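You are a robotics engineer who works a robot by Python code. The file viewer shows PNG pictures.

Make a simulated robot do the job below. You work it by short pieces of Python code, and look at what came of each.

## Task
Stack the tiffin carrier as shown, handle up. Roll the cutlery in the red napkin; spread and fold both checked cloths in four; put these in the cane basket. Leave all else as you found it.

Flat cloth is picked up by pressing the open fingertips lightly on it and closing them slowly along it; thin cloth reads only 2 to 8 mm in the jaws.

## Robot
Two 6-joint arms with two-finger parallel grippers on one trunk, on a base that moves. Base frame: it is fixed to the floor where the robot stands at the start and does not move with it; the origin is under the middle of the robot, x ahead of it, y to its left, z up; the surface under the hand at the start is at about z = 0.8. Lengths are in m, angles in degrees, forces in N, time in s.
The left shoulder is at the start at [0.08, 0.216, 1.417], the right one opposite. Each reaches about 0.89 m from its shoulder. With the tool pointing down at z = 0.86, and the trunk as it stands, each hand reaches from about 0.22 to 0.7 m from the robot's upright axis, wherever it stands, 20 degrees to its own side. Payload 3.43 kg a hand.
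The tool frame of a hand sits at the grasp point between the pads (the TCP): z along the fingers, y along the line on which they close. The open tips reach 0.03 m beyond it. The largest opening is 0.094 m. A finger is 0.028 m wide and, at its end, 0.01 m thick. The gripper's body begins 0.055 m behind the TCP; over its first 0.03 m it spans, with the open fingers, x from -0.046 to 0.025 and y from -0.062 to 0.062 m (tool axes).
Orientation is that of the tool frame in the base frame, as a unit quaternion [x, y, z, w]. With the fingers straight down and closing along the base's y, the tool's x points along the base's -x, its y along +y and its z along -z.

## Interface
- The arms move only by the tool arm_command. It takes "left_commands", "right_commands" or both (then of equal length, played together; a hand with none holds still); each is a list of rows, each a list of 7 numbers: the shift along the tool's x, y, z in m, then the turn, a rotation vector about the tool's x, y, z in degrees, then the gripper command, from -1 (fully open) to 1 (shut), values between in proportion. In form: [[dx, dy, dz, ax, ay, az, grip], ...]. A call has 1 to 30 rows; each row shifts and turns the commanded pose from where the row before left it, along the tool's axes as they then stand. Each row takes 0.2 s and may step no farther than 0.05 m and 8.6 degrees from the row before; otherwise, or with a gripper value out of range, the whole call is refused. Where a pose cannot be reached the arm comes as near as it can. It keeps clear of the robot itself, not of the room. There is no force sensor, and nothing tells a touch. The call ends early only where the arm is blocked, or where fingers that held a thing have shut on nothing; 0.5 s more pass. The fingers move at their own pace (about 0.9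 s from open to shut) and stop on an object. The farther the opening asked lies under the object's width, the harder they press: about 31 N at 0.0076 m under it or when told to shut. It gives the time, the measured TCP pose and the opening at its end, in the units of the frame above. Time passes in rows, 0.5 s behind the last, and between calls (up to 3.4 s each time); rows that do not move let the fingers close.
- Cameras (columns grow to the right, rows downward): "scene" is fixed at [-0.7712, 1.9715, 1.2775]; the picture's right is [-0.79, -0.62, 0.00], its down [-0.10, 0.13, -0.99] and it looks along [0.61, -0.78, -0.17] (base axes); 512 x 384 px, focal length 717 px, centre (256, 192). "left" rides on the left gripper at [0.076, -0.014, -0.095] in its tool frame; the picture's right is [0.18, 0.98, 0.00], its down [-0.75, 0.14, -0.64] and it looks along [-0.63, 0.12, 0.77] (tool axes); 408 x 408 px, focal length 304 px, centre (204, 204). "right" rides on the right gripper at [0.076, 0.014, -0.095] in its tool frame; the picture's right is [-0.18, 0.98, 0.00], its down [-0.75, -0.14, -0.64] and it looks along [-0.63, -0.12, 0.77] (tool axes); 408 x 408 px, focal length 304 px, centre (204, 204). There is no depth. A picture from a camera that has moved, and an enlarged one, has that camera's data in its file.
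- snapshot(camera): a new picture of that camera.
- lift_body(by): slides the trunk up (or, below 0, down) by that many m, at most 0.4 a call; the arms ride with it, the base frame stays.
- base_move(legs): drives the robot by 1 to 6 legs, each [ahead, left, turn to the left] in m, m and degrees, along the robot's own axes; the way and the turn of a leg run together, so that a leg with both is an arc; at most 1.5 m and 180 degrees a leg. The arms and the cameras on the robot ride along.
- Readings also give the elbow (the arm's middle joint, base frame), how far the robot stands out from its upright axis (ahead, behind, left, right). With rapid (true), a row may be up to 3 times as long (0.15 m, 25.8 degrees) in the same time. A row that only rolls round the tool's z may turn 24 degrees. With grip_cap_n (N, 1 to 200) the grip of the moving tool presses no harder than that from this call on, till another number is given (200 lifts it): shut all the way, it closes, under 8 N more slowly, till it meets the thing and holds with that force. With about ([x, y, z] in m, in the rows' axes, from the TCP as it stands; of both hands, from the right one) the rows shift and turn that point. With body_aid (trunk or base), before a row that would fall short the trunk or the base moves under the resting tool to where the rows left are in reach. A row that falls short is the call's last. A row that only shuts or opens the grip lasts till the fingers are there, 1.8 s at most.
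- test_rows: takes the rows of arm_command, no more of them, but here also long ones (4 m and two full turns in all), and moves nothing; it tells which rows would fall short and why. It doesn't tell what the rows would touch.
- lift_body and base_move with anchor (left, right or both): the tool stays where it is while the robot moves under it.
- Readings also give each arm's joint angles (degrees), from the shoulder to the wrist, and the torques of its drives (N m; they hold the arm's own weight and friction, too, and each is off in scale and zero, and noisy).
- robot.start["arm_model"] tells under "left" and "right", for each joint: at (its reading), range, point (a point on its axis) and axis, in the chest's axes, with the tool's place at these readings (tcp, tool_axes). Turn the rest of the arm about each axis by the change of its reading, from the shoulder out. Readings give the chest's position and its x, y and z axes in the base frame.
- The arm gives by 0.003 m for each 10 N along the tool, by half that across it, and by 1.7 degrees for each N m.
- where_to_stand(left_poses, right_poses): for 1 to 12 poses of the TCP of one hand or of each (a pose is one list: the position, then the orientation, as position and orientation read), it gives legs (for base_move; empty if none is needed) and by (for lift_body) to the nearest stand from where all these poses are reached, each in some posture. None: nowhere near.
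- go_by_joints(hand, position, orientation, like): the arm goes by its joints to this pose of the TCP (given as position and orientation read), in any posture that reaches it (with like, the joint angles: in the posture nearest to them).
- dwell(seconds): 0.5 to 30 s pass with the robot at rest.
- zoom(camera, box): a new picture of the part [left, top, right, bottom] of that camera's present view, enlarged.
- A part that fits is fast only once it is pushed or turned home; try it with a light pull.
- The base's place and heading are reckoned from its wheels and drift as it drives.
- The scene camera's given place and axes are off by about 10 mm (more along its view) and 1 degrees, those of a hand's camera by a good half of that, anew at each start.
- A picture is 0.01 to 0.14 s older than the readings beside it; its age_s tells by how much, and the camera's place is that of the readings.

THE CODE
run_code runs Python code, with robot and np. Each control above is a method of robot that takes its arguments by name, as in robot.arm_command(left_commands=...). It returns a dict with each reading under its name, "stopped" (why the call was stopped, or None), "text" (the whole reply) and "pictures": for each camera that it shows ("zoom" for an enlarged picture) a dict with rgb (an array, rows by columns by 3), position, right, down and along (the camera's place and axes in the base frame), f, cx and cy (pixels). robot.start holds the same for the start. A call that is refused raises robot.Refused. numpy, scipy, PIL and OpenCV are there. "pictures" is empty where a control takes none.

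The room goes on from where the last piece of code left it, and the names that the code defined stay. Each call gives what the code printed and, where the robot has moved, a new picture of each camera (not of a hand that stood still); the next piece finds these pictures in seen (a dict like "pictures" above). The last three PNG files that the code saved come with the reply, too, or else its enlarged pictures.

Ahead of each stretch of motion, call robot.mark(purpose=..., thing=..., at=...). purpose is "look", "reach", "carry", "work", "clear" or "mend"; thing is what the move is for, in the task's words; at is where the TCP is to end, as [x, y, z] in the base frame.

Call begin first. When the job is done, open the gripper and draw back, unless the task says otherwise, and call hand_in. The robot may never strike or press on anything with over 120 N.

Request:
begin()

```text
The code runs in /workdir/runs/start0.
t: 0.0
left_position: [0.422, 0.3393, 0.9429]
left_orientation: [0.0, 1.0, 0.0, 0.0]
left_gripper_width: 0.0938
left_joint angles: [19.9, 3.2, 0.0, 110.0, 0.0, -113.1, -19.9]
left_joint torques: [0.04, 8.57, -0.05, 7.0, 0.14, 0.14, 0.04]
left_elbow: [0.133, 0.235, 1.057]
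right_position: [0.6178, -0.0619, 0.9974]
right_orientation: [0.0, 1.0, 0.0, -0.001]
right_gripper_width: 0.0938
right_joint angles: [-16.0, 36.3, 0.0, 70.3, 0.0, -106.7, 16.0]
right_joint torques: [-0.1, 19.88, -0.59, 7.41, -0.03, 0.1, -0.03]
right_elbow: [0.315, -0.148, 1.147]
trunk travel left (down, up): [-0.749, 0.091]
robot x, y, heading: [-0.0014, -0.0014, -0.0]
stands out: [0.66, 0.33, 0.4, 0.3]
chest position: [0.0002, 0.0, 1.4172]
chest axes: [[1.0, 0.0, -0.0001], [0.0, 1.0, 0.0], [0.0001, 0.0, 1.0]]
at 0 s; pictures: scene, right, left
```

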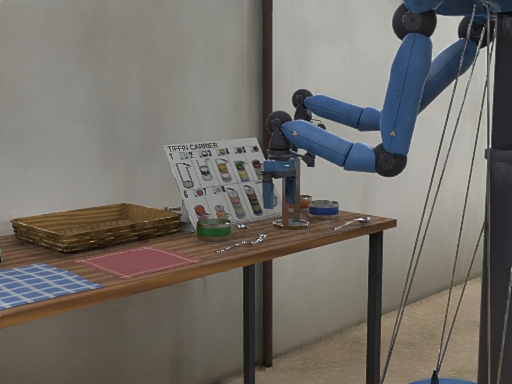

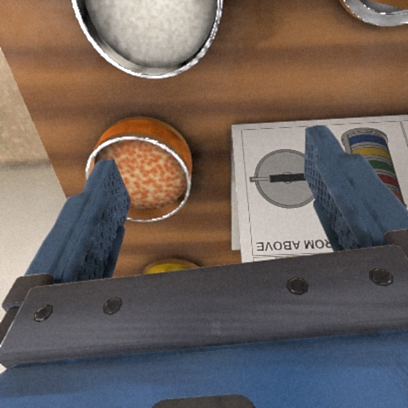

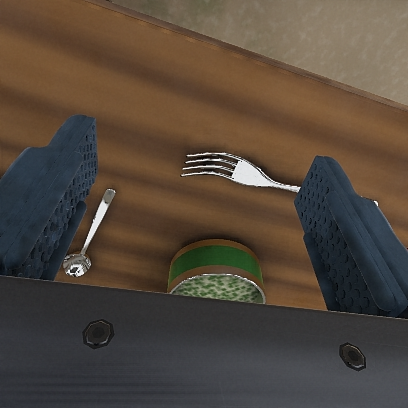

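```python
print(robot.start.keys())
print(robot.start['text'])
print(robot.start['arm_model'])
r=robot.zoom(camera='scene', box=[160,130,280,230])
r=robot.zoom(camera='scene', box=[250,150,400,250])
r=robot.zoom(camera='scene', box=[0,180,210,330])
print(r['pictures'].keys(), r['pictures']['zoom']['rgb'].shape)
```

```text
dict_keys(['stopped', 'text', 't', 'left_position', 'left_orientation', 'left_gripper_width', 'left_joint angles', 'left_joint torques', 'left_elbow', 'right_position', 'right_orientation', 'right_gripper_width', 'right_joint angles', 'right_joint torques', 'right_elbow', 'trunk travel left (down, up)', 'robot x, y, heading', 'stands out', 'chest position', 'chest axes', 'pictures', 'arm_model'])
t: 0.0
left_position: [0.422, 0.3393, 0.9429]
left_orientation: [0.0, 1.0, 0.0, 0.0]
left_gripper_width: 0.0938
left_joint angles: [19.9, 3.2, 0.0, 110.0, 0.0, -113.1, -19.9]
left_joint torques: [0.04, 8.57, -0.05, 7.0, 0.14, 0.14, 0.04]
left_elbow: [0.133, 0.235, 1.057]
right_position: [0.6178, -0.0619, 0.9974]
right_orientation: [0.0, 1.0, 0.0, -0.001]
right_gripper_width: 0.0938
right_joint angles: [-16.0, 36.3, 0.0, 70.3, 0.0, -106.7, 16.0]
right_joint torques: [-0.1, 19.88, -0.59, 7.41, -0.03, 0.1, -0.03]
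right_elbow: [0.315, -0.148, 1.147]
trunk travel left (down, up): [-0.749, 0.091]
robot x, y, heading: [-0.0014, -0.0014, -0.0]
stands out: [0.66, 0.33, 0.4, 0.3]
chest position: [0.0002, 0.0, 1.4172]
chest axes: [[1.0, 0.0, -0.0001], [0.0, 1.0, 0.0], [0.0001, 0.0, 1.0]]
{'left': {'at': [19.89, 3.15, 0.0, 109.96, 0.0, -113.1, -19.88], 'range': [[-107.0, 107.0], [-66.0, 124.0], [0.0, 0.0], [2.0, 147.0], [-164.0, 164.0], [-115.0, 115.0], [-172.0, 172.0]], 'point': [[0.0798, 0.2156, 0.102], [0.0798, 0.2156, 0.0001], [0.0855, 0.2176, -0.1084], [0.1334, 0.235, -0.3597], [0.2349, 0.2717, -0.3539], [0.4217, 0.3393, -0.2691], [0.4217, 0.3393, -0.3391]], 'axis': [[-0.0001, 0.0, 1.0], [0.3402, -0.9403, 0.0], [0.0, 0.0, 0.0], [0.3402, -0.9403, 0.0], [-0.8648, -0.3129, -0.3927], [0.3403, -0.9403, 0.0], [-0.0003, -0.0001, 1.0]], 'slides': [False, False, False, False, False, False, False], 'tcp': [0.4217, 0.3393, -0.4741], 'tool_axes': [[-1.0, -0.0002, -0.0003], [-0.0002, 1.0, 0.0001], [0.0003, 0.0001, -1.0]]}, 'right': {'at': [-15.95, 36.32, 0.0, 70.3, 0.01, -106.67, 15.98], 'range': [[-107.0, 107.0], [-66.0, 124.0], [0.0, 0.0], [2.0, 147.0], [-164.0, 164.0], [-115.0, 115.0], [-172.0, 172.0]], 'point': [[0.0798, -0.2157, 0.102], [0.0798, -0.2157, 0.0001], [0.1418, -0.198, -0.0875], [0.3149, -0.1485, -0.27], [0.4187, -0.1188, -0.2763], [0.6177, -0.0619, -0.2146], [0.6176, -0.0619, -0.2846]], 'axis': [[0.0001, 0.0, -1.0], [0.2748, -0.9615, 0.0], [0.0, 0.0, 0.0], [0.2748, -0.9615, 0.0], [0.9213, 0.2633, 0.2861], [0.2749, -0.9615, -0.0002], [-0.0008, 0.0, -1.0]], 'slides': [False, False, False, False, False, False, False], 'tcp': [0.6175, -0.0619, -0.4196], 'tool_axes': [[-1.0, 0.0005, 0.0008], [0.0005, 1.0, 0.0], [-0.0008, 0.0, -1.0]]}}
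dict_keys(['zoom']) (384, 512, 3)
at 0 s; pictures: 002_zoom.png, 003_zoom.png, 004_zoom.png
```

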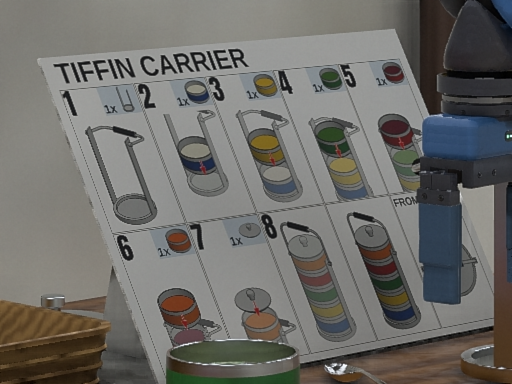

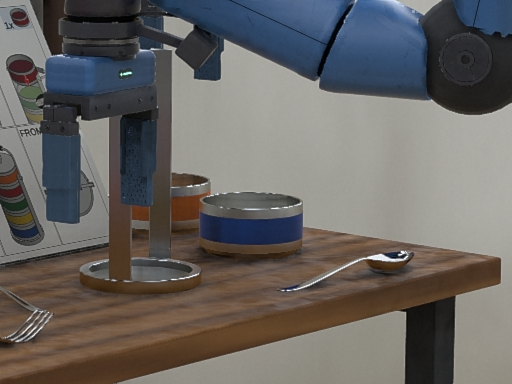

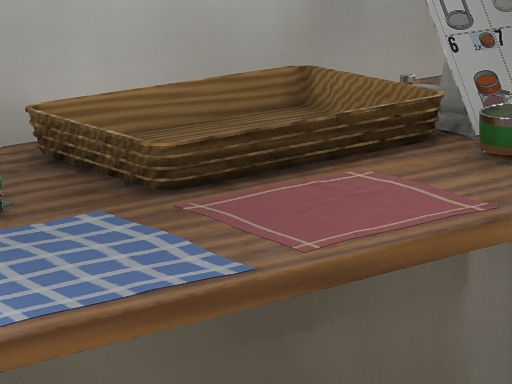

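```python
from PIL import Image
def Z(cam,box,name=None,s=2):
    r=robot.zoom(camera=cam, box=box)
    p=r['pictures']['zoom']
    if name:
        im=Image.fromarray(p['rgb']); im=im.resize((int(im.width*s),int(im.height*s)),Image.LANCZOS); im.save(name)
    return p
a=Z('scene',[165,140,225,185],'a.png')
a=Z('scene',[210,135,270,180],'b.png')
a=Z('scene',[180,175,280,230],'c.png')
```

```text
at 0 s; pictures: a.png, b.png, c.png
```

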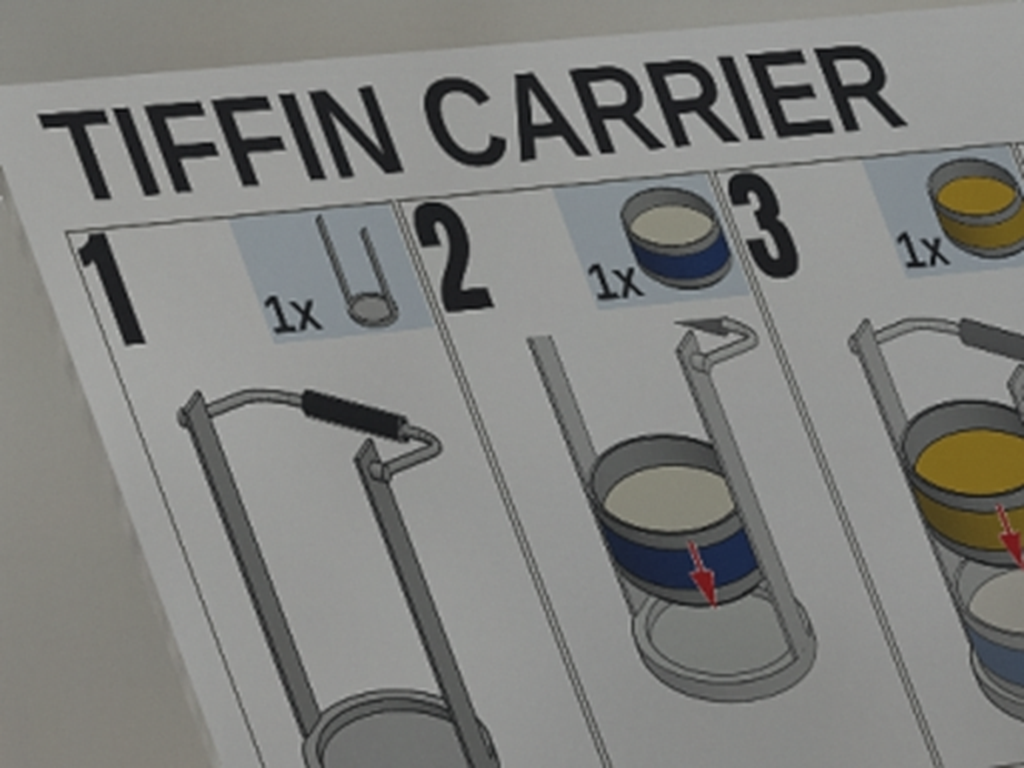

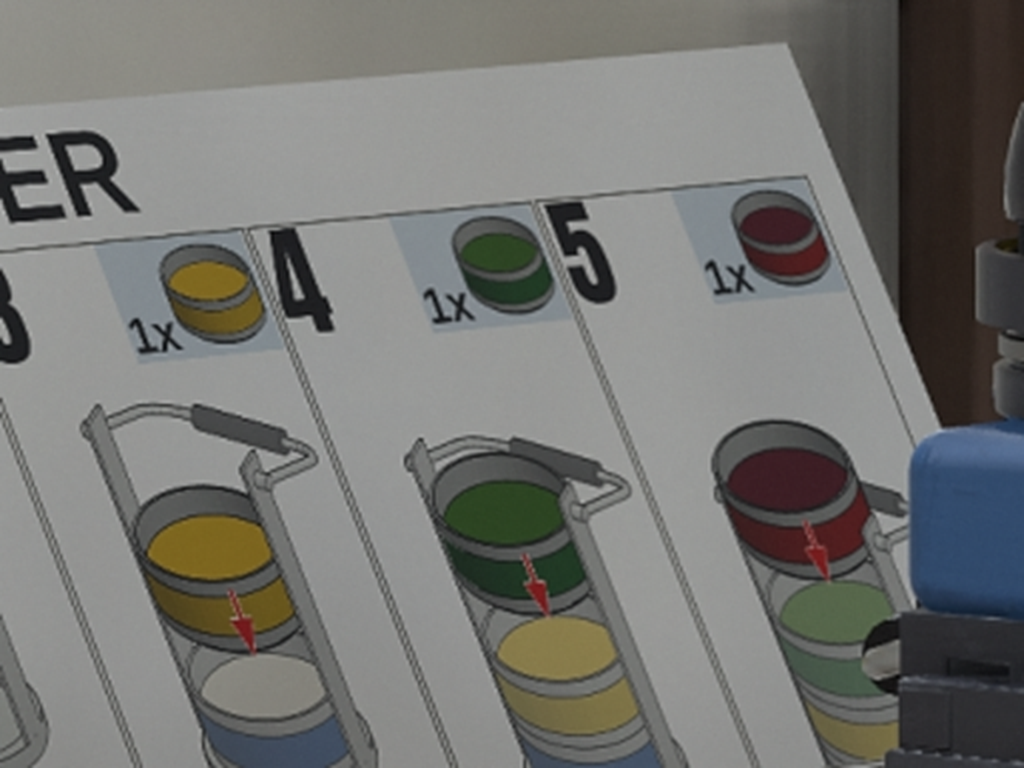

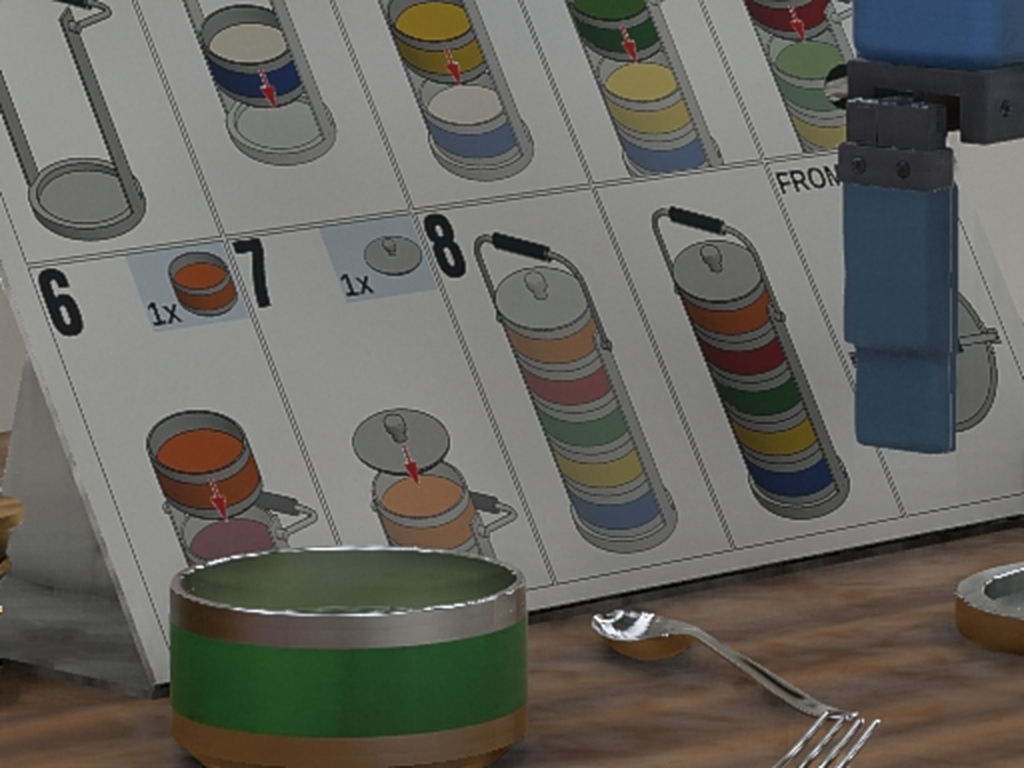

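```python
from scipy.spatial.transform import Rotation as R
import cv2
np.set_printoptions(precision=4,suppress=True)
def ray(p,u,v):
    d=np.array(p['along'])+np.array(p['right'])*(u-p['cx'])/p['f']+np.array(p['down'])*(v-p['cy'])/p['f']
    return np.array(p['position']),d/np.linalg.norm(d)
def onz(p,u,v,z=0.8):
    o,d=ray(p,u,v); return o+d*(z-o[2])/d[2]
def proj(p,X):
    X=np.atleast_2d(np.array(X,float))-np.array(p['position'])
    zz=X@np.array(p['along'])
    return np.stack([p['cx']+p['f']*(X@np.array(p['right']))/zz,p['cy']+p['f']*(X@np.array(p['down']))/zz],-1).squeeze()
def tri(*obs):
    A=np.zeros((3,3));b=np.zeros(3);rs=[]
    for p,u,v in obs:
        o,d=ray(p,u,v);M=np.eye(3)-np.outer(d,d);A+=M;b+=M@o;rs.append((o,M))
    X=np.linalg.solve(A,b)
    return X,[float(np.linalg.norm(M@(X-o))) for o,M in rs]
P0=robot.start['pictures']
S=P0['scene']
for k in P0: print(k,{kk:vv for kk,vv in P0[k].items() if kk!='rgb'})
pts={'table corner near right':(397,219),'table edge left':(0,313),'basket fl':(62,255),'basket fr':(180,234),'basket bl':(15,241),'napkin1':(74,261),'napkin2':(145,246),'napkin3':(199,261),'napkin4':(124,279),'blue1':(42,263),'blue2':(104,286),'green':(213,238),'carrier':(291,226),'blue tin':(324,215),'spoon a':(333,228),'spoon b':(368,220),'fork a':(215,252),'fork b':(267,238),'sheet l':(196,232)}
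for k,(u,v) in pts.items(): print(k,onz(S,u,v))
for nm in ['left','right']:
    Image.fromarray(P0[nm]['rgb']).resize((1020,1020),Image.LANCZOS).save(nm+'.png')
Z('scene',[255,80,345,240],'c.png')
```

```text
scene {'position': array([-0.7712,  1.9715,  1.2775]), 'right': array([-0.7866, -0.6175,  0.    ]), 'down': array([-0.1026,  0.1307, -0.9861]), 'along': array([ 0.6089, -0.7757, -0.1662]), 'f': 716.6, 'cx': 256.0, 'cy': 192.0, 'age_s': 0.106}
right {'position': array([ 0.542 , -0.0467,  1.0928]), 'right': array([ 0.1841,  0.9829, -0.0003]), 'down': array([ 0.7547, -0.1412,  0.6406]), 'along': array([ 0.6297, -0.1182, -0.7679]), 'f': 304.3, 'cx': 204.0, 'cy': 204.0, 'age_s': 0.111}
left {'position': array([0.3456, 0.3253, 1.038 ]), 'right': array([-0.1847,  0.9828,  0.0004]), 'down': array([0.7538, 0.1414, 0.6417]), 'along': array([ 0.6306,  0.1187, -0.767 ]), 'f': 304.3, 'cx': 204.0, 'cy': 204.0, 'age_s': 0.089}
table corner near right [ 0.2861 -0.1237  0.8   ]
table edge left [0.4811 1.2065 0.8   ]
basket fl [0.7635 0.8442 0.8   ]
basket fr [0.6918 0.4738 0.8   ]
basket bl [0.9996 0.8288 0.8   ]
napkin1 [0.6894 0.8629 0.8   ]
napkin2 [0.6643 0.6409 0.8   ]
napkin3 [0.4385 0.666  0.8   ]
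napkin4 [0.4669 0.8925 0.8   ]
blue1 [0.7372 0.9251 0.8   ]
blue2 [0.4604 0.9576 0.8   ]
green [0.5802 0.4521 0.8   ]
carrier [0.4969 0.1787 0.8   ]
blue tin [ 0.5103 -0.0319  0.8   ]
spoon a [0.378  0.1223 0.8   ]
spoon b [ 0.3529 -0.0509  0.8   ]
fork a [0.4675 0.5714 0.8   ]
fork b [0.4569 0.3553 0.8   ]
sheet l [0.6727 0.4247 0.8   ]
at 0 s; pictures: left.png, right.png, c.png
```

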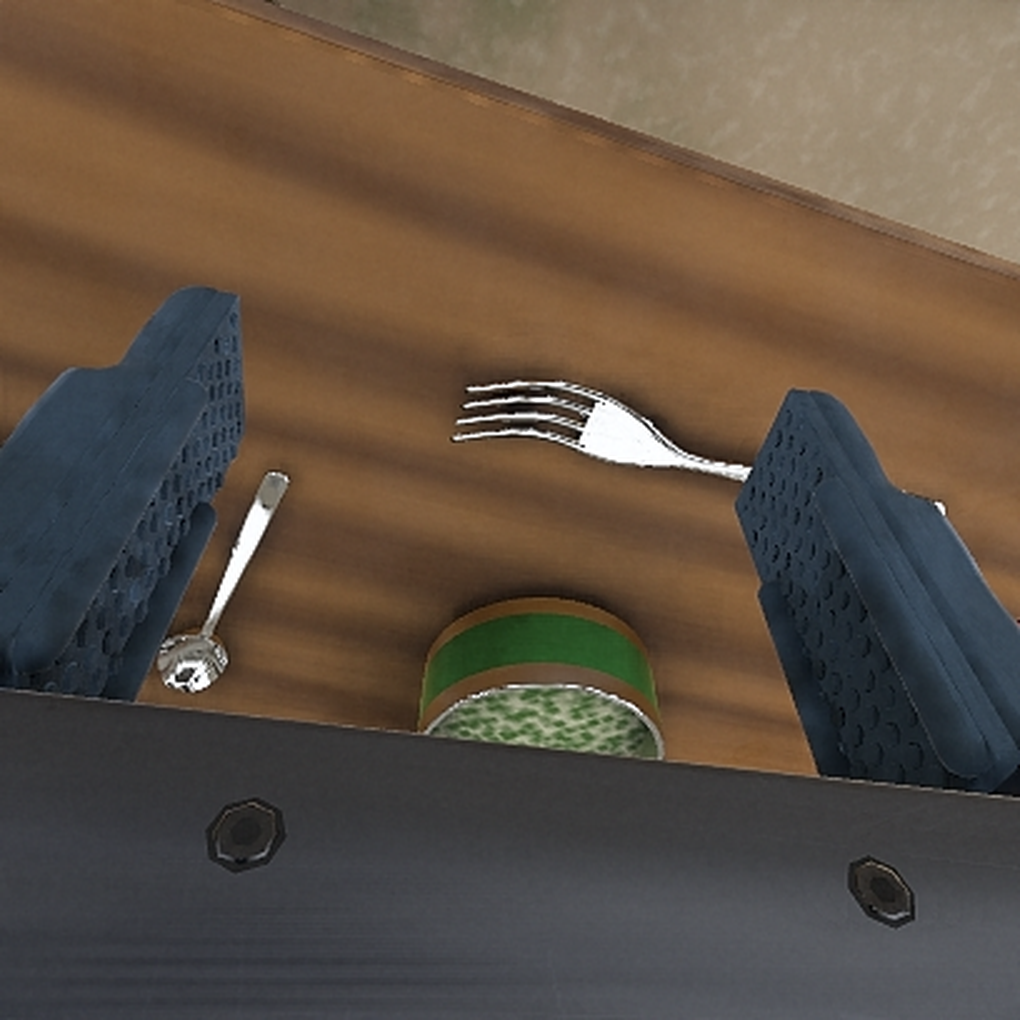

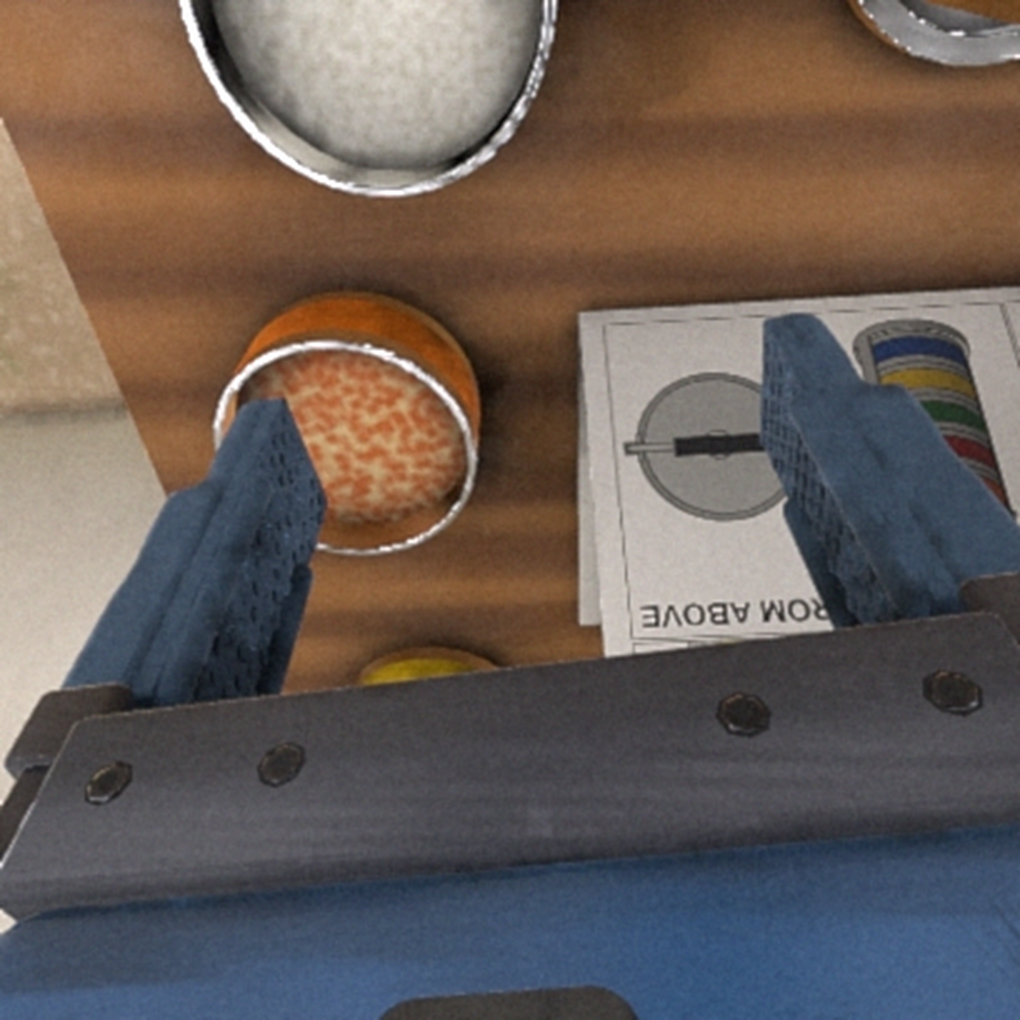

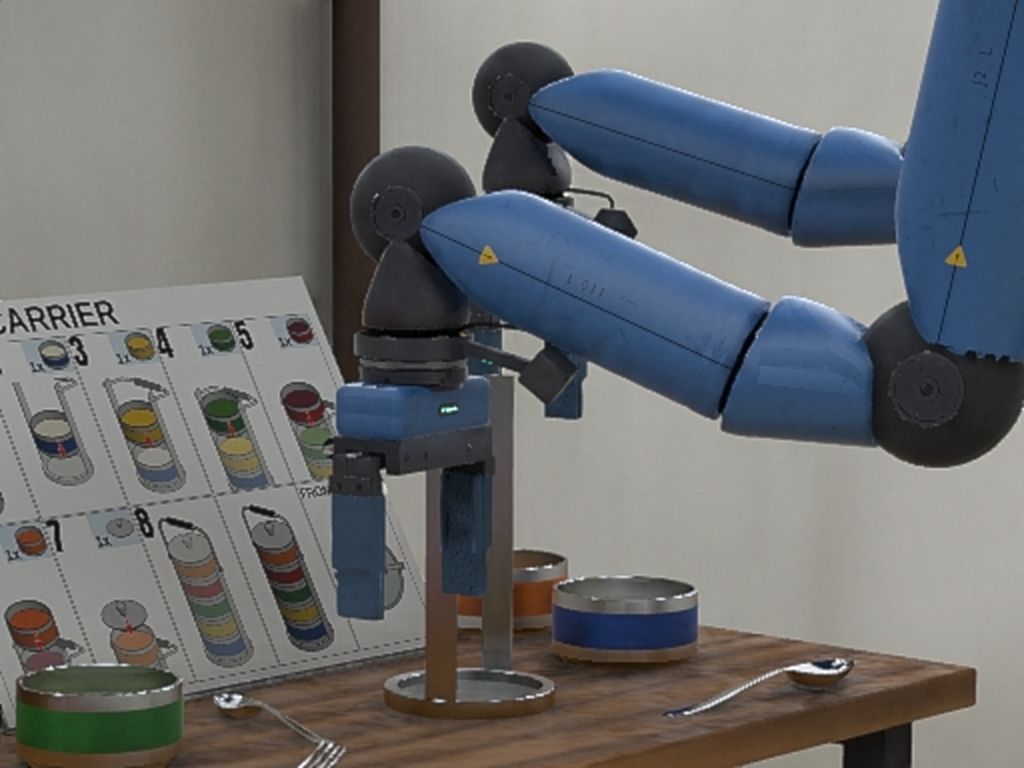

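```python
from PIL import ImageDraw
def show(p,name,pts=None,s=2,lines=None,grid=None):
    im=Image.fromarray(p['rgb']); im=im.resize((int(im.width*s),int(im.height*s)),Image.LANCZOS)
    d=ImageDraw.Draw(im)
    if pts is not None:
        for X in pts:
            u,v=proj(p,X)*s
            d.line([u-5,v,u+5,v],fill=(255,0,255));d.line([u,v-5,u,v+5],fill=(255,0,255))
    if lines is not None:
        for L in lines:
            q=proj(p,L)*s
            d.line([tuple(x) for x in q],fill=(0,255,255))
    im.save(name)
z=Z('scene',[255,85,335,215])
print({k:v for k,v in z.items() if k!='rgb'})
L=np.array([0.422,0.3393,0.9429]);Rr=np.array([0.6178,-0.0619,0.9974])
pp=[(0.4219,0.3393,1.148),(0.6179,-0.0619,1.2026),(0.133,0.235,1.057)]
for T in (L,Rr):
    for sx in (-1,1):
        for sy in (-1,1):
            pp.append(T+[0.014*sx,sy*0.057,-0.03])
show(z,'a.png',pp)
z=Z('scene',[255,150,335,210]);show(z,'b.png',pp)
z=Z('scene',[0,200,100,330]);show(z,'c.png')
```

```text
{'position': array([-0.7712,  1.9715,  1.2775]), 'right': array([-0.7866, -0.6175,  0.    ]), 'down': array([-0.1026,  0.1307, -0.9861]), 'along': array([ 0.6089, -0.7757, -0.1662]), 'f': 2116.6, 'cx': 140.8, 'cy': 316.1, 'age_s': 0.106}
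at 0 s; pictures: a.png, b.png, c.png
```

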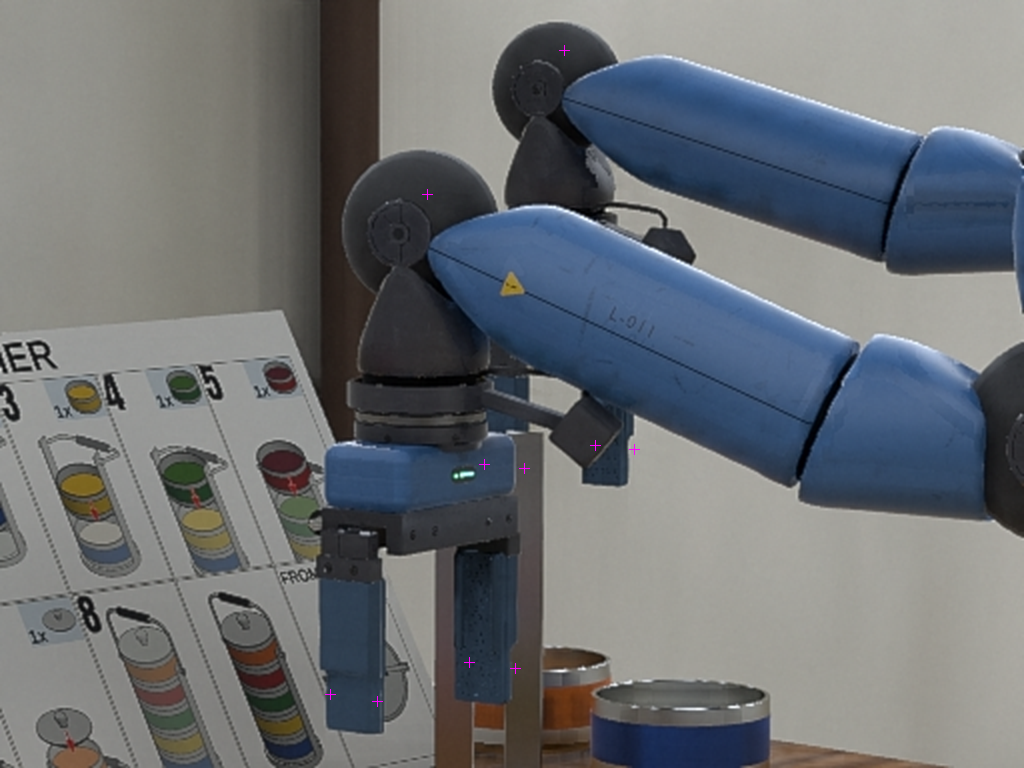

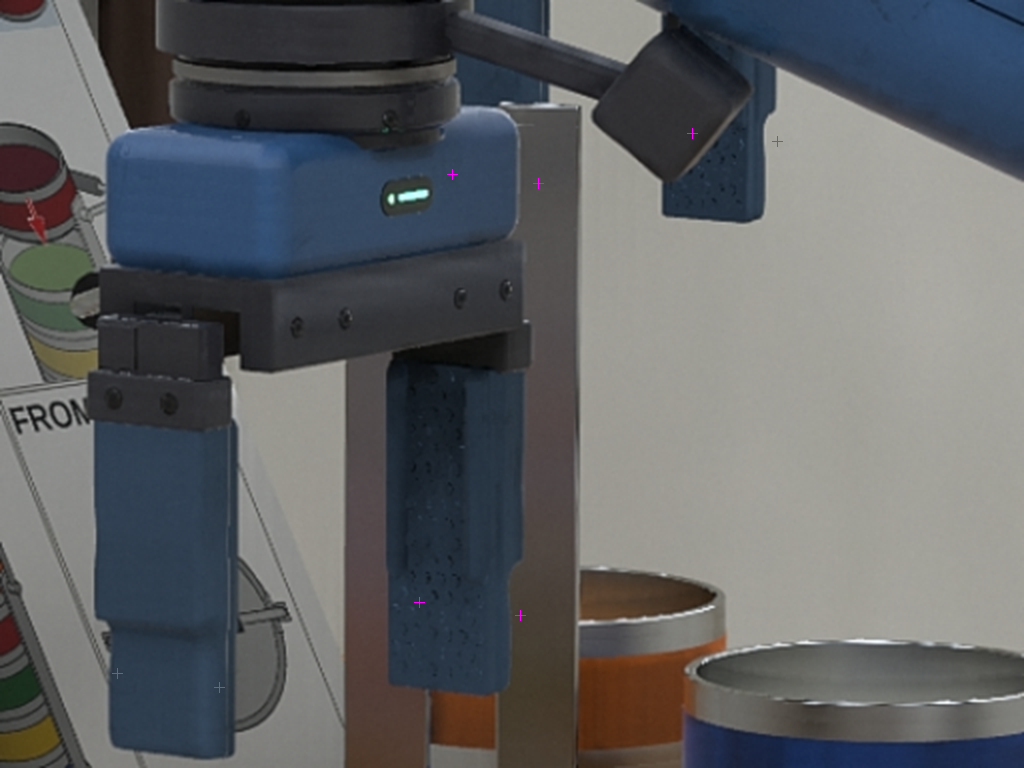

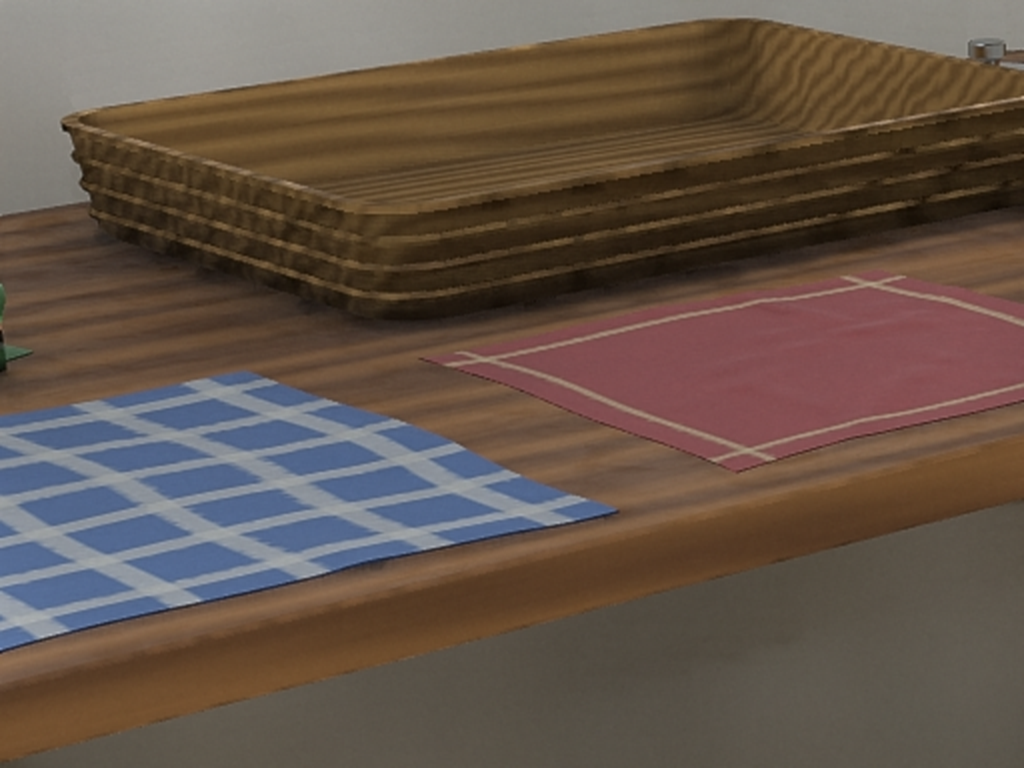

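```python
from scipy.optimize import least_squares
za=Z('scene',[255,85,335,215])
zb=Z('scene',[255,150,335,210])
ze=Z('scene',[340,0,512,190],'a.png')
def rot_cam(p,rv,dp=(0,0,0)):
    q=dict(p);M=R.from_rotvec(rv).as_matrix()
    for k in ('right','down','along'): q[k]=M@np.array(p[k])
    q['position']=np.array(p['position'])+dp
    return q
obs=[(za,(0.4219,0.3393,1.148),(419/2,228/2)),(za,(0.6179,-0.0619,1.2026),(556/2,85/2)),
 (zb,L+[0.014,0.057,-0.03],(111/2,747/2)),(zb,L+[-0.014,0.057,-0.03],(222/2,757/2)),
 (zb,L+[0.014,-0.047,-0.03],(390/2,685/2)),(zb,L+[-0.014,-0.047,-0.03],(497/2,695/2)),
 (zb,Rr+[0.014,-0.047,-0.03],(663/2,216/2)),(zb,Rr+[-0.014,-0.047,-0.03],(751/2,222/2))]
def f(x):
    r=[]
    for p,X,uv in obs: r+=list((proj(rot_cam(p,x[:3],x[3:]),X)-uv)/p['f']*717/0.3)
    return np.r_[r,x[:3]/0.017,x[3:]/0.008]
s=least_squares(f,np.zeros(6));print(np.degrees(s.x[:3]),s.x[3:],f(s.x))
SC=s.x.copy()
def sc(p): return rot_cam(p,SC[:3],SC[3:])
S1=sc(S)
for k,(u,v) in pts.items(): print(k,onz(S1,u,v))
zc=Z('scene',[180,175,280,230])
print('fork tine',tri((sc(zc),878/2,718/2),(P0['left'],468/2.5,388/2.5)))
print('spoon bowl',tri((sc(zc),640/2,628/2),(P0['left'],192/2.5,662/2.5)))
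Z('scene',[200,200,290,260],'b.png')
Z('scene',[270,190,380,240],'c.png')
```

```text
[-0.1635 -1.0094 -0.1201] [ 0.001  -0.0028 -0.0103] [ 0.6601  0.0197  0.0227  0.6888  1.136   0.3977 -1.1416  1.1108  0.524
 -0.776  -1.1558 -0.3348  0.3194 -0.6333 -0.3592 -0.4997 -0.1678 -1.0363
 -0.1233  0.13   -0.3458 -1.2823]
table corner near right [ 0.3246 -0.1966  0.8   ]
table edge left [0.5278 1.1759 0.8   ]
basket fl [0.8394 0.7861 0.8   ]
basket fr [0.763  0.4001 0.8   ]
basket bl [1.1037 0.7582 0.8   ]
napkin1 [0.7573 0.8094 0.8   ]
napkin2 [0.7313 0.5776 0.8   ]
napkin3 [0.4848 0.6164 0.8   ]
napkin4 [0.5142 0.8507 0.8   ]
blue1 [0.8096 0.8724 0.8   ]
blue2 [0.5068 0.9185 0.8   ]
green [0.6403 0.3844 0.8   ]
carrier [0.5511 0.1031 0.8   ]
blue tin [ 0.567  -0.1195  0.8   ]
spoon a [0.4224 0.053  0.8   ]
spoon b [ 0.3962 -0.1262  0.8   ]
fork a [0.5167 0.5162 0.8   ]
fork b [0.5065 0.2911 0.8   ]
sheet l [0.7423 0.3495 0.8   ]
fork tine (array([0.4762, 0.336 , 0.8204]), [0.0005301487713343671, 0.0005301487713342916])
spoon bowl (array([0.651 , 0.2309, 0.8095]), [0.0010096944057398072, 0.0010096944057396736])
at 0 s; pictures: a.png, b.png, c.png
```

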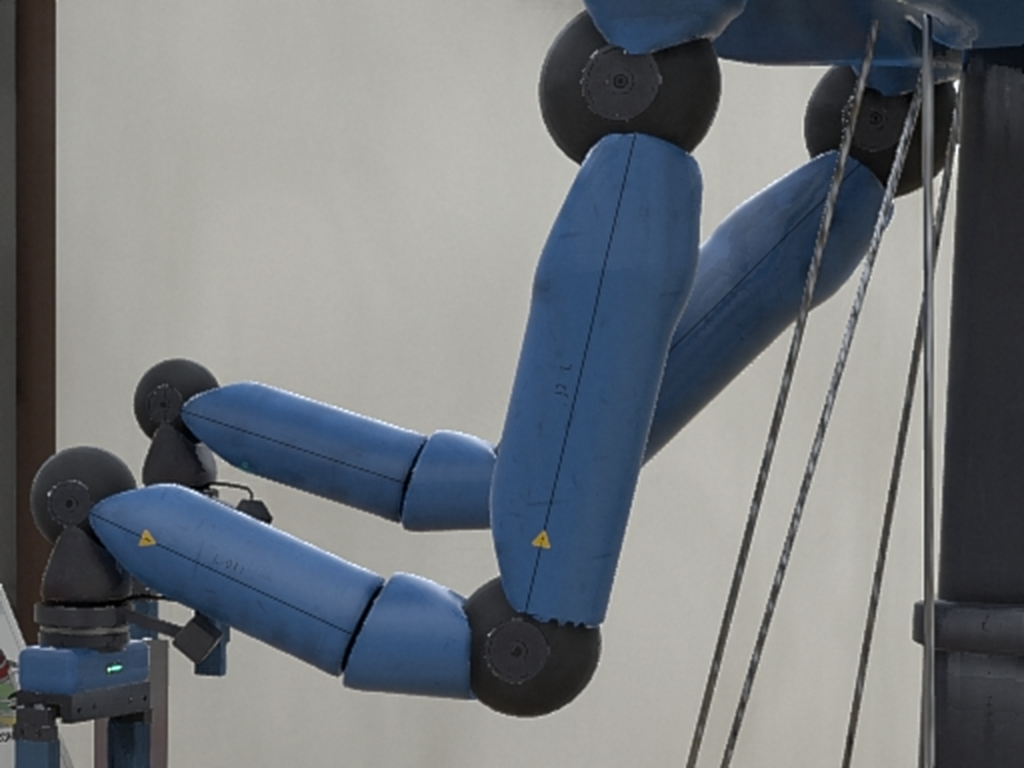

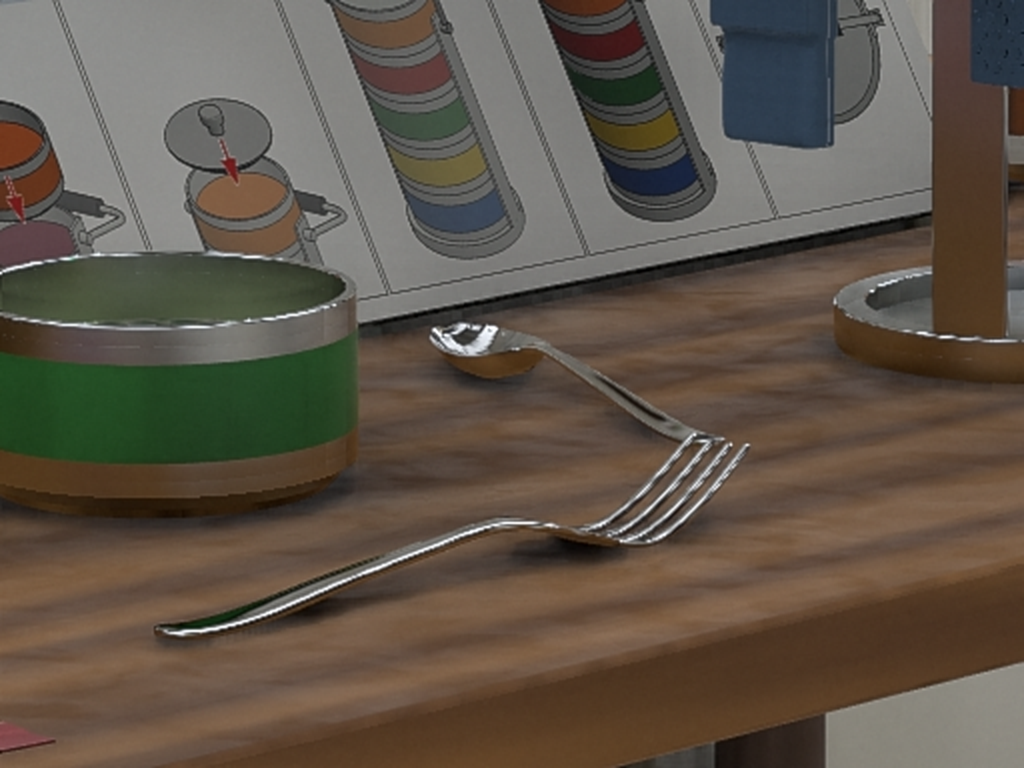

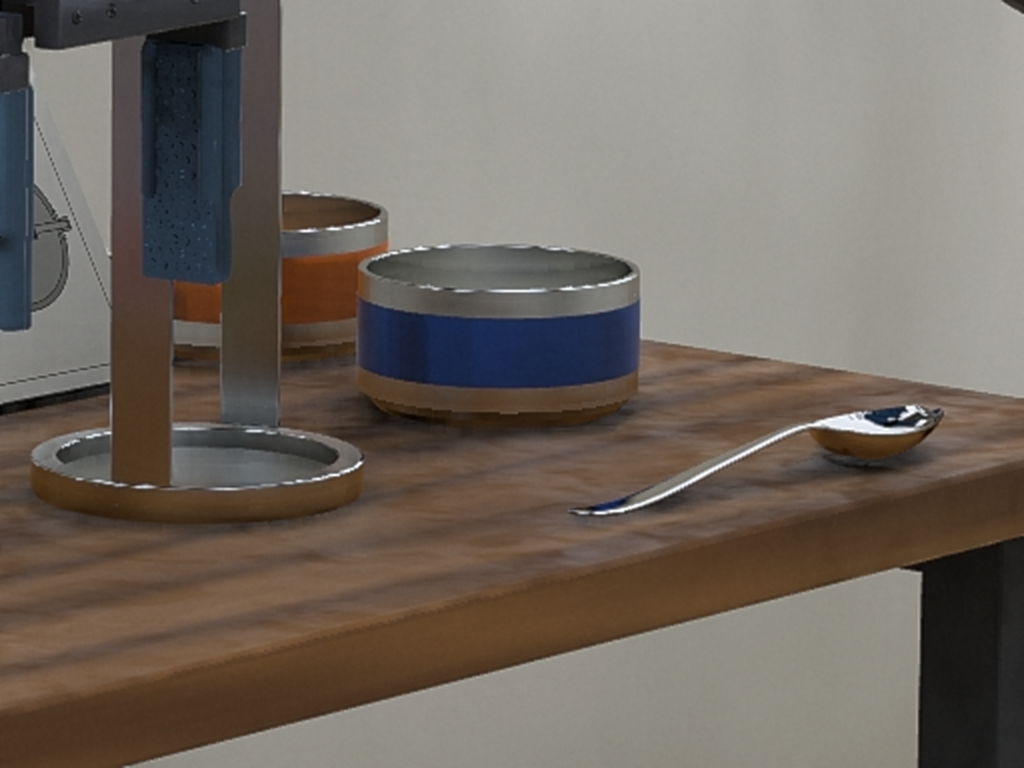

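```python
obs+= [(ze,(0.08,0.2156,1.4173),(630/2,90/2)),(ze,(0.08,-0.2157,1.4173),(881/2,125/2)),(ze,(0.1334,0.235,1.0575),(532/2,643/2))]
s=least_squares(f,np.zeros(6));print(np.degrees(s.x[:3]),s.x[3:],f(s.x))
SC=s.x.copy();S1=sc(S)
zg=Z('scene',[200,200,290,260]); zt=Z('scene',[270,190,380,240])
def circ(c,r,n=90):
    a=np.linspace(0,2*np.pi,n+1);return np.c_[c[0]+r*np.cos(a),c[1]+r*np.sin(a),np.full(n+1,c[2])]
def dcurve(q,uv):
    a=q[:-1];b=q[1:];ab=b-a;t=np.clip(((uv-a)*ab).sum(1)/(ab*ab).sum(1),0,1)
    d=uv-(a+ab*t[:,None]);n=np.hypot(*d.T);i=n.argmin()
    return n[i]*np.sign(ab[i,0]*d[i,1]-ab[i,1]*d[i,0])
def fitcirc(ob,x0,fix={}):
    def g(x):
        x=x.copy();r=[]
        for k,v in fix.items(): r.append((x[k]-v)*1e5)
        for p,uvs,w in ob:
            q=proj(p,circ(x[:3],x[3],180))
            r+=[dcurve(q,np.array(uv,float))*w for uv in uvs]
        return np.array(r)
    s=least_squares(g,np.array(x0,float),x_scale=0.001);return s.x,np.sqrt(np.mean(s.fun**2))
A=np.array
print('blue',fitcirc([(sc(zt),A([(358,268),(500,244),(640,268),(500,291),(420,287),(580,287)])/2,0.3),(P0['right'],A([(181,0),(215,90),(290,170),(390,196),(480,165),(535,95),(557,0)])/2.5,1)],[.56,-.11,.85,.05]))
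print('orange',fitcirc([(sc(zt),A([(388,212),(290,191),(290,233),(350,227),(350,197)])/2,0.3),(P0['right'],A([(214,430),(250,362),(330,339),(420,368),(478,460),(440,532),(370,555)])/2.5,1)],[.7,-.11,.85,.05]))
print('green',fitcirc([(sc(zg),A([(356,288),(150,252),(150,324),(280,315),(280,260),(20,316),(20,262)])/2,0.3),(P0['left'],A([(422,732),(470,697),(545,683),(620,700),(664,755)])/2.5,1)],[.63,.39,.85,.05]))
print('ring',fitcirc([(sc(zt),A([(30,457),(363,457),(200,423),(200,492),(100,485),(300,484)])/2,0.3),(P0['right'],A([(855,0),(890,42),(950,65),(1015,62)])/2.5,1)],[.55,.1,.81,.06]))
```

```text
[-0.3698 -0.5672 -0.2515] [ 0.0053  0.0045 -0.0061] [ 2.9935  0.6973  1.2744  1.2905  1.3462  0.1499 -0.9336  1.0973  0.3676
 -0.592  -1.322   0.0789 -0.4725 -0.3629 -1.1602 -0.0316  0.7387 -0.7491
  0.5113 -1.4655 -3.4293  0.0219 -0.3797 -0.5823 -0.2582  0.658   0.5628
 -0.7641]
blue (array([ 0.5596, -0.0888,  0.8504,  0.0509]), np.float64(1.5680756033342074))
orange (array([ 0.703 , -0.1421,  0.8506,  0.0515]), np.float64(1.0059669604388535))
green (array([0.6349, 0.3929, 0.852 , 0.0535]), np.float64(1.0668302557204796))
ring (array([0.5547, 0.1033, 0.8117, 0.0627]), np.float64(0.7527270139405805))
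at 0 s; pictures: 018_zoom.png, 019_zoom.png
```

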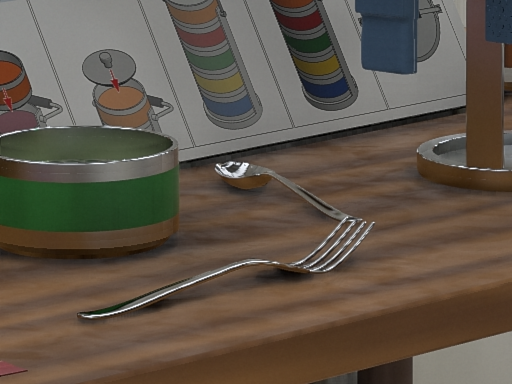

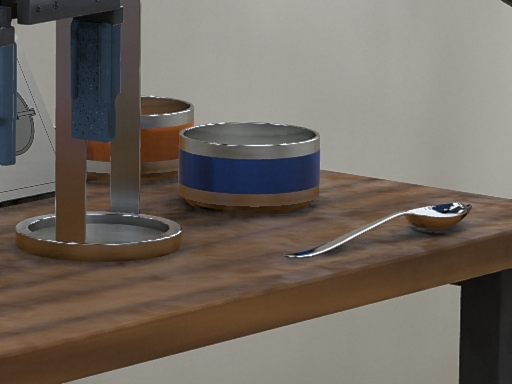

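```python
lib=r'''
import numpy as np, pickle
from scipy.spatial.transform import Rotation as R, Slerp
A=lambda *a: np.array(a[0] if len(a)==1 else a,float)
R0=R.from_quat([0,1,0,0])
def Rz(d): return R.from_euler('z',d,degrees=True)
def down(yaw,pitch=0,roll=0):
    # yaw: heading the camera looks to; pitch>0: fingers lean toward that heading; roll>0: fingers lean to the left of it
    return Rz(yaw)*R.from_euler('y',-pitch,degrees=True)*R.from_euler('x',roll,degrees=True)*R0
def hd(d): return A(np.cos(np.radians(d)),np.sin(np.radians(d)),0)
UP=A(0,0,1)
def gw(w): return float(np.clip(1-2*w/0.094,-1,1))
ST={'last':None}; CMD={}; LOG=[]
def upd(r):
    ST['last']=r
def meas(h):
    r=ST['last']; return A(r[h+'_position']),R.from_quat(r[h+'_orientation'])
def sync(h):
    p,q=meas(h); CMD[h]=[p,q,CMD[h][2] if h in CMD else -1.0]
def chest():
    r=ST['last']; return A(r['chest position']),A(r['chest axes']).T
L1=np.hypot(np.hypot(0.1334-0.0798,0.235-0.2156),0.3598); L2=np.hypot(np.hypot(0.4217-0.1334,0.3393-0.235),0.3597-0.2691)
def fk(h,q,ch=None):
    m=robot.start['arm_model'][h]; T=np.eye(4); pts=[]
    for i in range(7):
        pt=A(m['point'][i]); pts.append((T@np.r_[pt,1])[:3])
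        if i==2: continue
        M=R.from_rotvec(A(m['axis'][i])/np.linalg.norm(m['axis'][i])*np.radians(q[i]-m['at'][i])).as_matrix()
        E=np.eye(4);E[:3,:3]=M;E[:3,3]=pt-M@pt;T=T@E
    c,Mc=ch or chest()
    return c+Mc@(T@np.r_[m['tcp'],1])[:3],R.from_matrix(Mc@T[:3,:3]@A(m['tool_axes']).T),[c+Mc@x for x in pts]
from scipy.optimize import least_squares
def ik(h,p,Q,q0=None,ch=None):
    m=robot.start['arm_model'][h]; idx=[0,1,3,4,5,6]
    q0=A(q0 if q0 is not None else ST['last'][h+'_joint angles']); rg=A(m['range'])[idx]
    def g(x):
        q=np.zeros(7);q[idx]=x;a,b,_=fk(h,q,ch)
        return np.r_[(a-p)*1000,np.degrees((b*Q.inv()).as_rotvec())*3]
    s=least_squares(g,np.clip(q0[idx],rg[:,0]+.01,rg[:,1]-.01),bounds=(rg[:,0],rg[:,1]),xtol=1e-5,ftol=1e-6,max_nfev=60)
    q=np.zeros(7);q[idx]=s.x;return q,float(np.linalg.norm(s.fun))
def chest_at(x,y,hdg,z): return (A(x,y,z),Rz(hdg).as_matrix())
def W(p=None,q=None,g=None,v=None,r=None): return dict(p=None if p is None else A(p),q=q,g=g,v=v,r=r)
def plan(h,wps,v=0.22,w=40.,r=0.04,acc=0.5,n=None,start=None):
    # smooth path through waypoints with rounded corners -> poses at 0.2 s
    p,q,g=start or CMD[h]; P=[A(p)];Q=[q];G=[g];V=[v];RR=[0]
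    for x in wps:
        P.append(P[-1] if x['p'] is None else x['p']);Q.append(Q[-1] if x['q'] is None else x['q']);G.append(G[-1] if x['g'] is None else x['g']);V.append(x['v'] or v);RR.append(r if x['r'] is None else x['r'])
    K=len(P)-1; ln=[np.linalg.norm(P[i+1]-P[i]) for i in range(K)]; an=[np.degrees((Q[i].inv()*Q[i+1]).magnitude()) for i in range(K)]
    el=A([max(ln[i],an[i]/w*0.22,1e-4) for i in range(K)]); s=np.r_[0,np.cumsum(el)]
    def lin(t):
        i=int(np.clip(np.searchsorted(s,t,side='right')-1,0,K-1));u=np.clip((t-s[i])/el[i],0,1)
        return P[i]+(P[i+1]-P[i])*u,Q[i]*R.from_rotvec((Q[i].inv()*Q[i+1]).as_rotvec()*u),G[i]+(G[i+1]-G[i])*u,V[i+1]
    def at(t):
        pp,qq,gg,vv=lin(t)
        for i in range(1,K):
            b=min(RR[i],el[i-1]/2,el[i]/2)
            if b>1e-5 and abs(t-s[i])<b:
                u=(t-s[i]+b)/(2*b);a0=lin(s[i]-b);a1=lin(s[i]+b)
                pp=(1-u)**2*a0[0]+2*u*(1-u)*P[i]+u*u*a1[0]
                qq=Q[i]*R.from_rotvec((1-u)**2*(Q[i].inv()*a0[1]).as_rotvec()+u*u*(Q[i].inv()*a1[1]).as_rotvec())
        return pp,qq,gg,vv
    N=400;ts=np.linspace(0,s[-1],N+1);ds=ts[1];vm=A([min(lin(t)[3],0.24) for t in ts])
    for i in range(1,K):
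        if RR[i]==0: vm[int(round(s[i]/ds))]=0.02
    vm[0]=vm[-1]=0.015
    for i in range(N): vm[i+1]=min(vm[i+1],np.sqrt(vm[i]**2+2*acc*ds))
    for i in range(N,0,-1): vm[i-1]=min(vm[i-1],np.sqrt(vm[i]**2+2*acc*ds))
    tt=np.r_[0,np.cumsum(ds*2/(vm[1:]+vm[:-1]))]; m=max(int(np.ceil(tt[-1]/0.2)),n or 1)
    return [at(np.interp(tt[-1]*k/m,tt,ts))[:3] for k in range(1,m+1)]
def rows(h,poses,start=None):
    p,q,g=start or CMD[h];out=[]
    for p2,q2,g2 in poses:
        out.append([float(x) for x in np.r_[q.inv().apply(p2-p),np.degrees((q.inv()*q2).as_rotvec()),np.clip(g2,-1,1)]]);p,q=p2,q2
    return out
def chk(h,poses,ch=None,q0=None,every=3,pr=True):
    q=q0;bad=0
    ks=list(range(0,len(poses),every))
    if ks[-1]!=len(poses)-1: ks.append(len(poses)-1)
    for k in ks:
        q,e=ik(h,poses[k][0],poses[k][1],q,ch); bad=max(bad,e)
        if pr: print(h,k,poses[k][0].round(3),q.round(0),'err %.1f'%e)
    return bad,q
def status(r=None):
    r=r or ST['last']
    s='t=%.1f stopped=%s base=%s chest z=%.3f'%(r['t'],r['stopped'],r['robot x, y, heading'],r['chest position'][2])
    for h in ('left','right'):
        p,q=meas(h);e=(p-CMD[h][0])*1000
        s+='\n %s p=%s w=%.4f off(mm)=%s rot %.1f q=%s tq=%s'%(h,p,r[h+'_gripper_width'],e.round(1),np.degrees((q*CMD[h][1].inv()).magnitude()),r[h+'_joint angles'],r[h+'_joint torques'])
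    print(s)
def run(left=None,right=None,quiet=False,**kw):
    PP={h:list(x) for h,x in (('left',left),('right',right)) if x}
    n=max(len(x) for x in PP.values())
    for h in PP: PP[h]+= [PP[h][-1]]*(n-len(PP[h]))
    nc=int(np.ceil(n/30));sz=int(np.ceil(n/nc))
    for k in range(0,n,sz):
        a={h+'_commands':rows(h,PP[h][k:k+sz]) for h in PP}
        r=robot.arm_command(**a,**kw);upd(r);LOG.append(r)
        for h in PP: CMD[h]=list(PP[h][k:k+sz][-1])
        if r['stopped']:
            print('STOPPED',r['stopped']);print(r['text']);status();
            for h in PP: sync(h)
            raise RuntimeError('stopped')
    if not quiet: status()
    return r
def go(h,*wps,quiet=False,kw={},**k): return run(**{h:plan(h,wps,**k)},quiet=quiet,**kw)
def hold(h,g=None,n=1):
    p,q,g0=CMD[h];return [(p,q,g0 if g is None else g)]*n
def grip(h,g,quiet=False,**kw): return run(**{h:hold(h,g)},quiet=quiet,**kw)
def mark(purpose,thing,at): robot.mark(purpose=purpose,thing=thing,at=[float(x) for x in at])
def test(h,poses):
    r=robot.test_rows(**{h+'_commands':rows(h,poses[:30])});return r['text']
'''
open('lib.py','w').write(lib);exec(lib)
upd(robot.start);sync('left');sync('right')
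print(fk('left',robot.start['left_joint angles'])[0],L1,L2)
pl=plan('left',[W((0.45,0.36,1.05)),W((0.60,0.42,1.20),down(-5))])
pr=plan('right',[W((0.60,-0.08,1.08)),W((0.57,-0.12,1.19),down(45))])
chk('left',pl);chk('right',pr)
print(test('left',pl));print(test('right',pr))
print('lid',onz(S1,168,209,0.83),onz(S1,168,209,0.82))
print('upright top',tri((sc(zb),540/2,104/2),({'position':A(0.568,0.049,0.5),'along':UP,'right':A(1,0,0),'down':A(0,1,0),'cx':0,'cy':0,'f':1},0,0)))
for nm,uv,z in [('leg1',(375,233),0.76),('leg2',(249,266),0.76),('base',(440,378),0.3)]: print(nm,onz(S1,*uv,z))
print('yellow',onz(P0['right'],172,259,0.805))
Z('scene',[230,200,512,384],'a.png')
```

```text
[0.4223 0.3395 0.9436] 0.3642874689033374 0.3196931966745617
left 0 [0.425 0.341 0.954] [  20.    4.    0.  111.    0. -115.  -20.] err 0.0
left 3 [0.46  0.364 1.057] [  21.    9.    0.  119.    0. -115.  -22.] err 46.5
left 6 [0.543 0.397 1.143] [  21.   27.    0.  107.    0. -115.  -25.] err 68.6
left 9 [0.6  0.42 1.2 ] [  21.   42.    0.   91.    0. -115.  -26.] err 70.8
right 0 [ 0.615 -0.064  1.009] [ -16.   36.    0.   73.    0. -109.   16.] err 0.0
right 3 [ 0.595 -0.086  1.097] [ -14.   33.    0.   91.    0. -115.    7.] err 35.9
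right 6 [ 0.58  -0.107  1.153] [ -12.   30.    0.  104.   -0. -115.  -18.] err 68.7
right 9 [ 0.57 -0.12  1.19] [ -11.   29.    0.  112.    0. -115.  -34.] err 88.6
left hand would fall short: row 2, 3, 4, 5, 6, 7, 8, 9, 10 (row 2: joint 5 at its end (1 is at the shoulder); short by 0.027 m and 0.0 degrees; no clear posture reaches the last pose from here; it does with the tool turned by [19.0, -23.0, 0.0] degrees about the base axes; with body_aid the robot looks for a place from which the rows are in reach)
right hand would fall short: row 3, 4, 5, 6, 7, 8, 9, 10 (row 3: joint 5 at its end (1 is at the shoulder); short by 0.031 m and 1.0 degrees; no clear posture reaches the last pose from here; with body_aid the robot looks for a place from which the rows are in reach)
lid [0.9731 0.2389 0.83  ] [1.0125 0.1995 0.82  ]
upright top (array([0.5664, 0.0479, 1.0159]), [0.0019086989557651683, 0.0019086989557650926])
leg1 [ 0.3678 -0.1297  0.76  ]
leg2 [0.4378 0.4635 0.76  ]
base [ 0.1299 -0.1541  0.3   ]
yellow [ 0.8716 -0.1558  0.805 ]
at 0 s; pictures: scene, a.png
```

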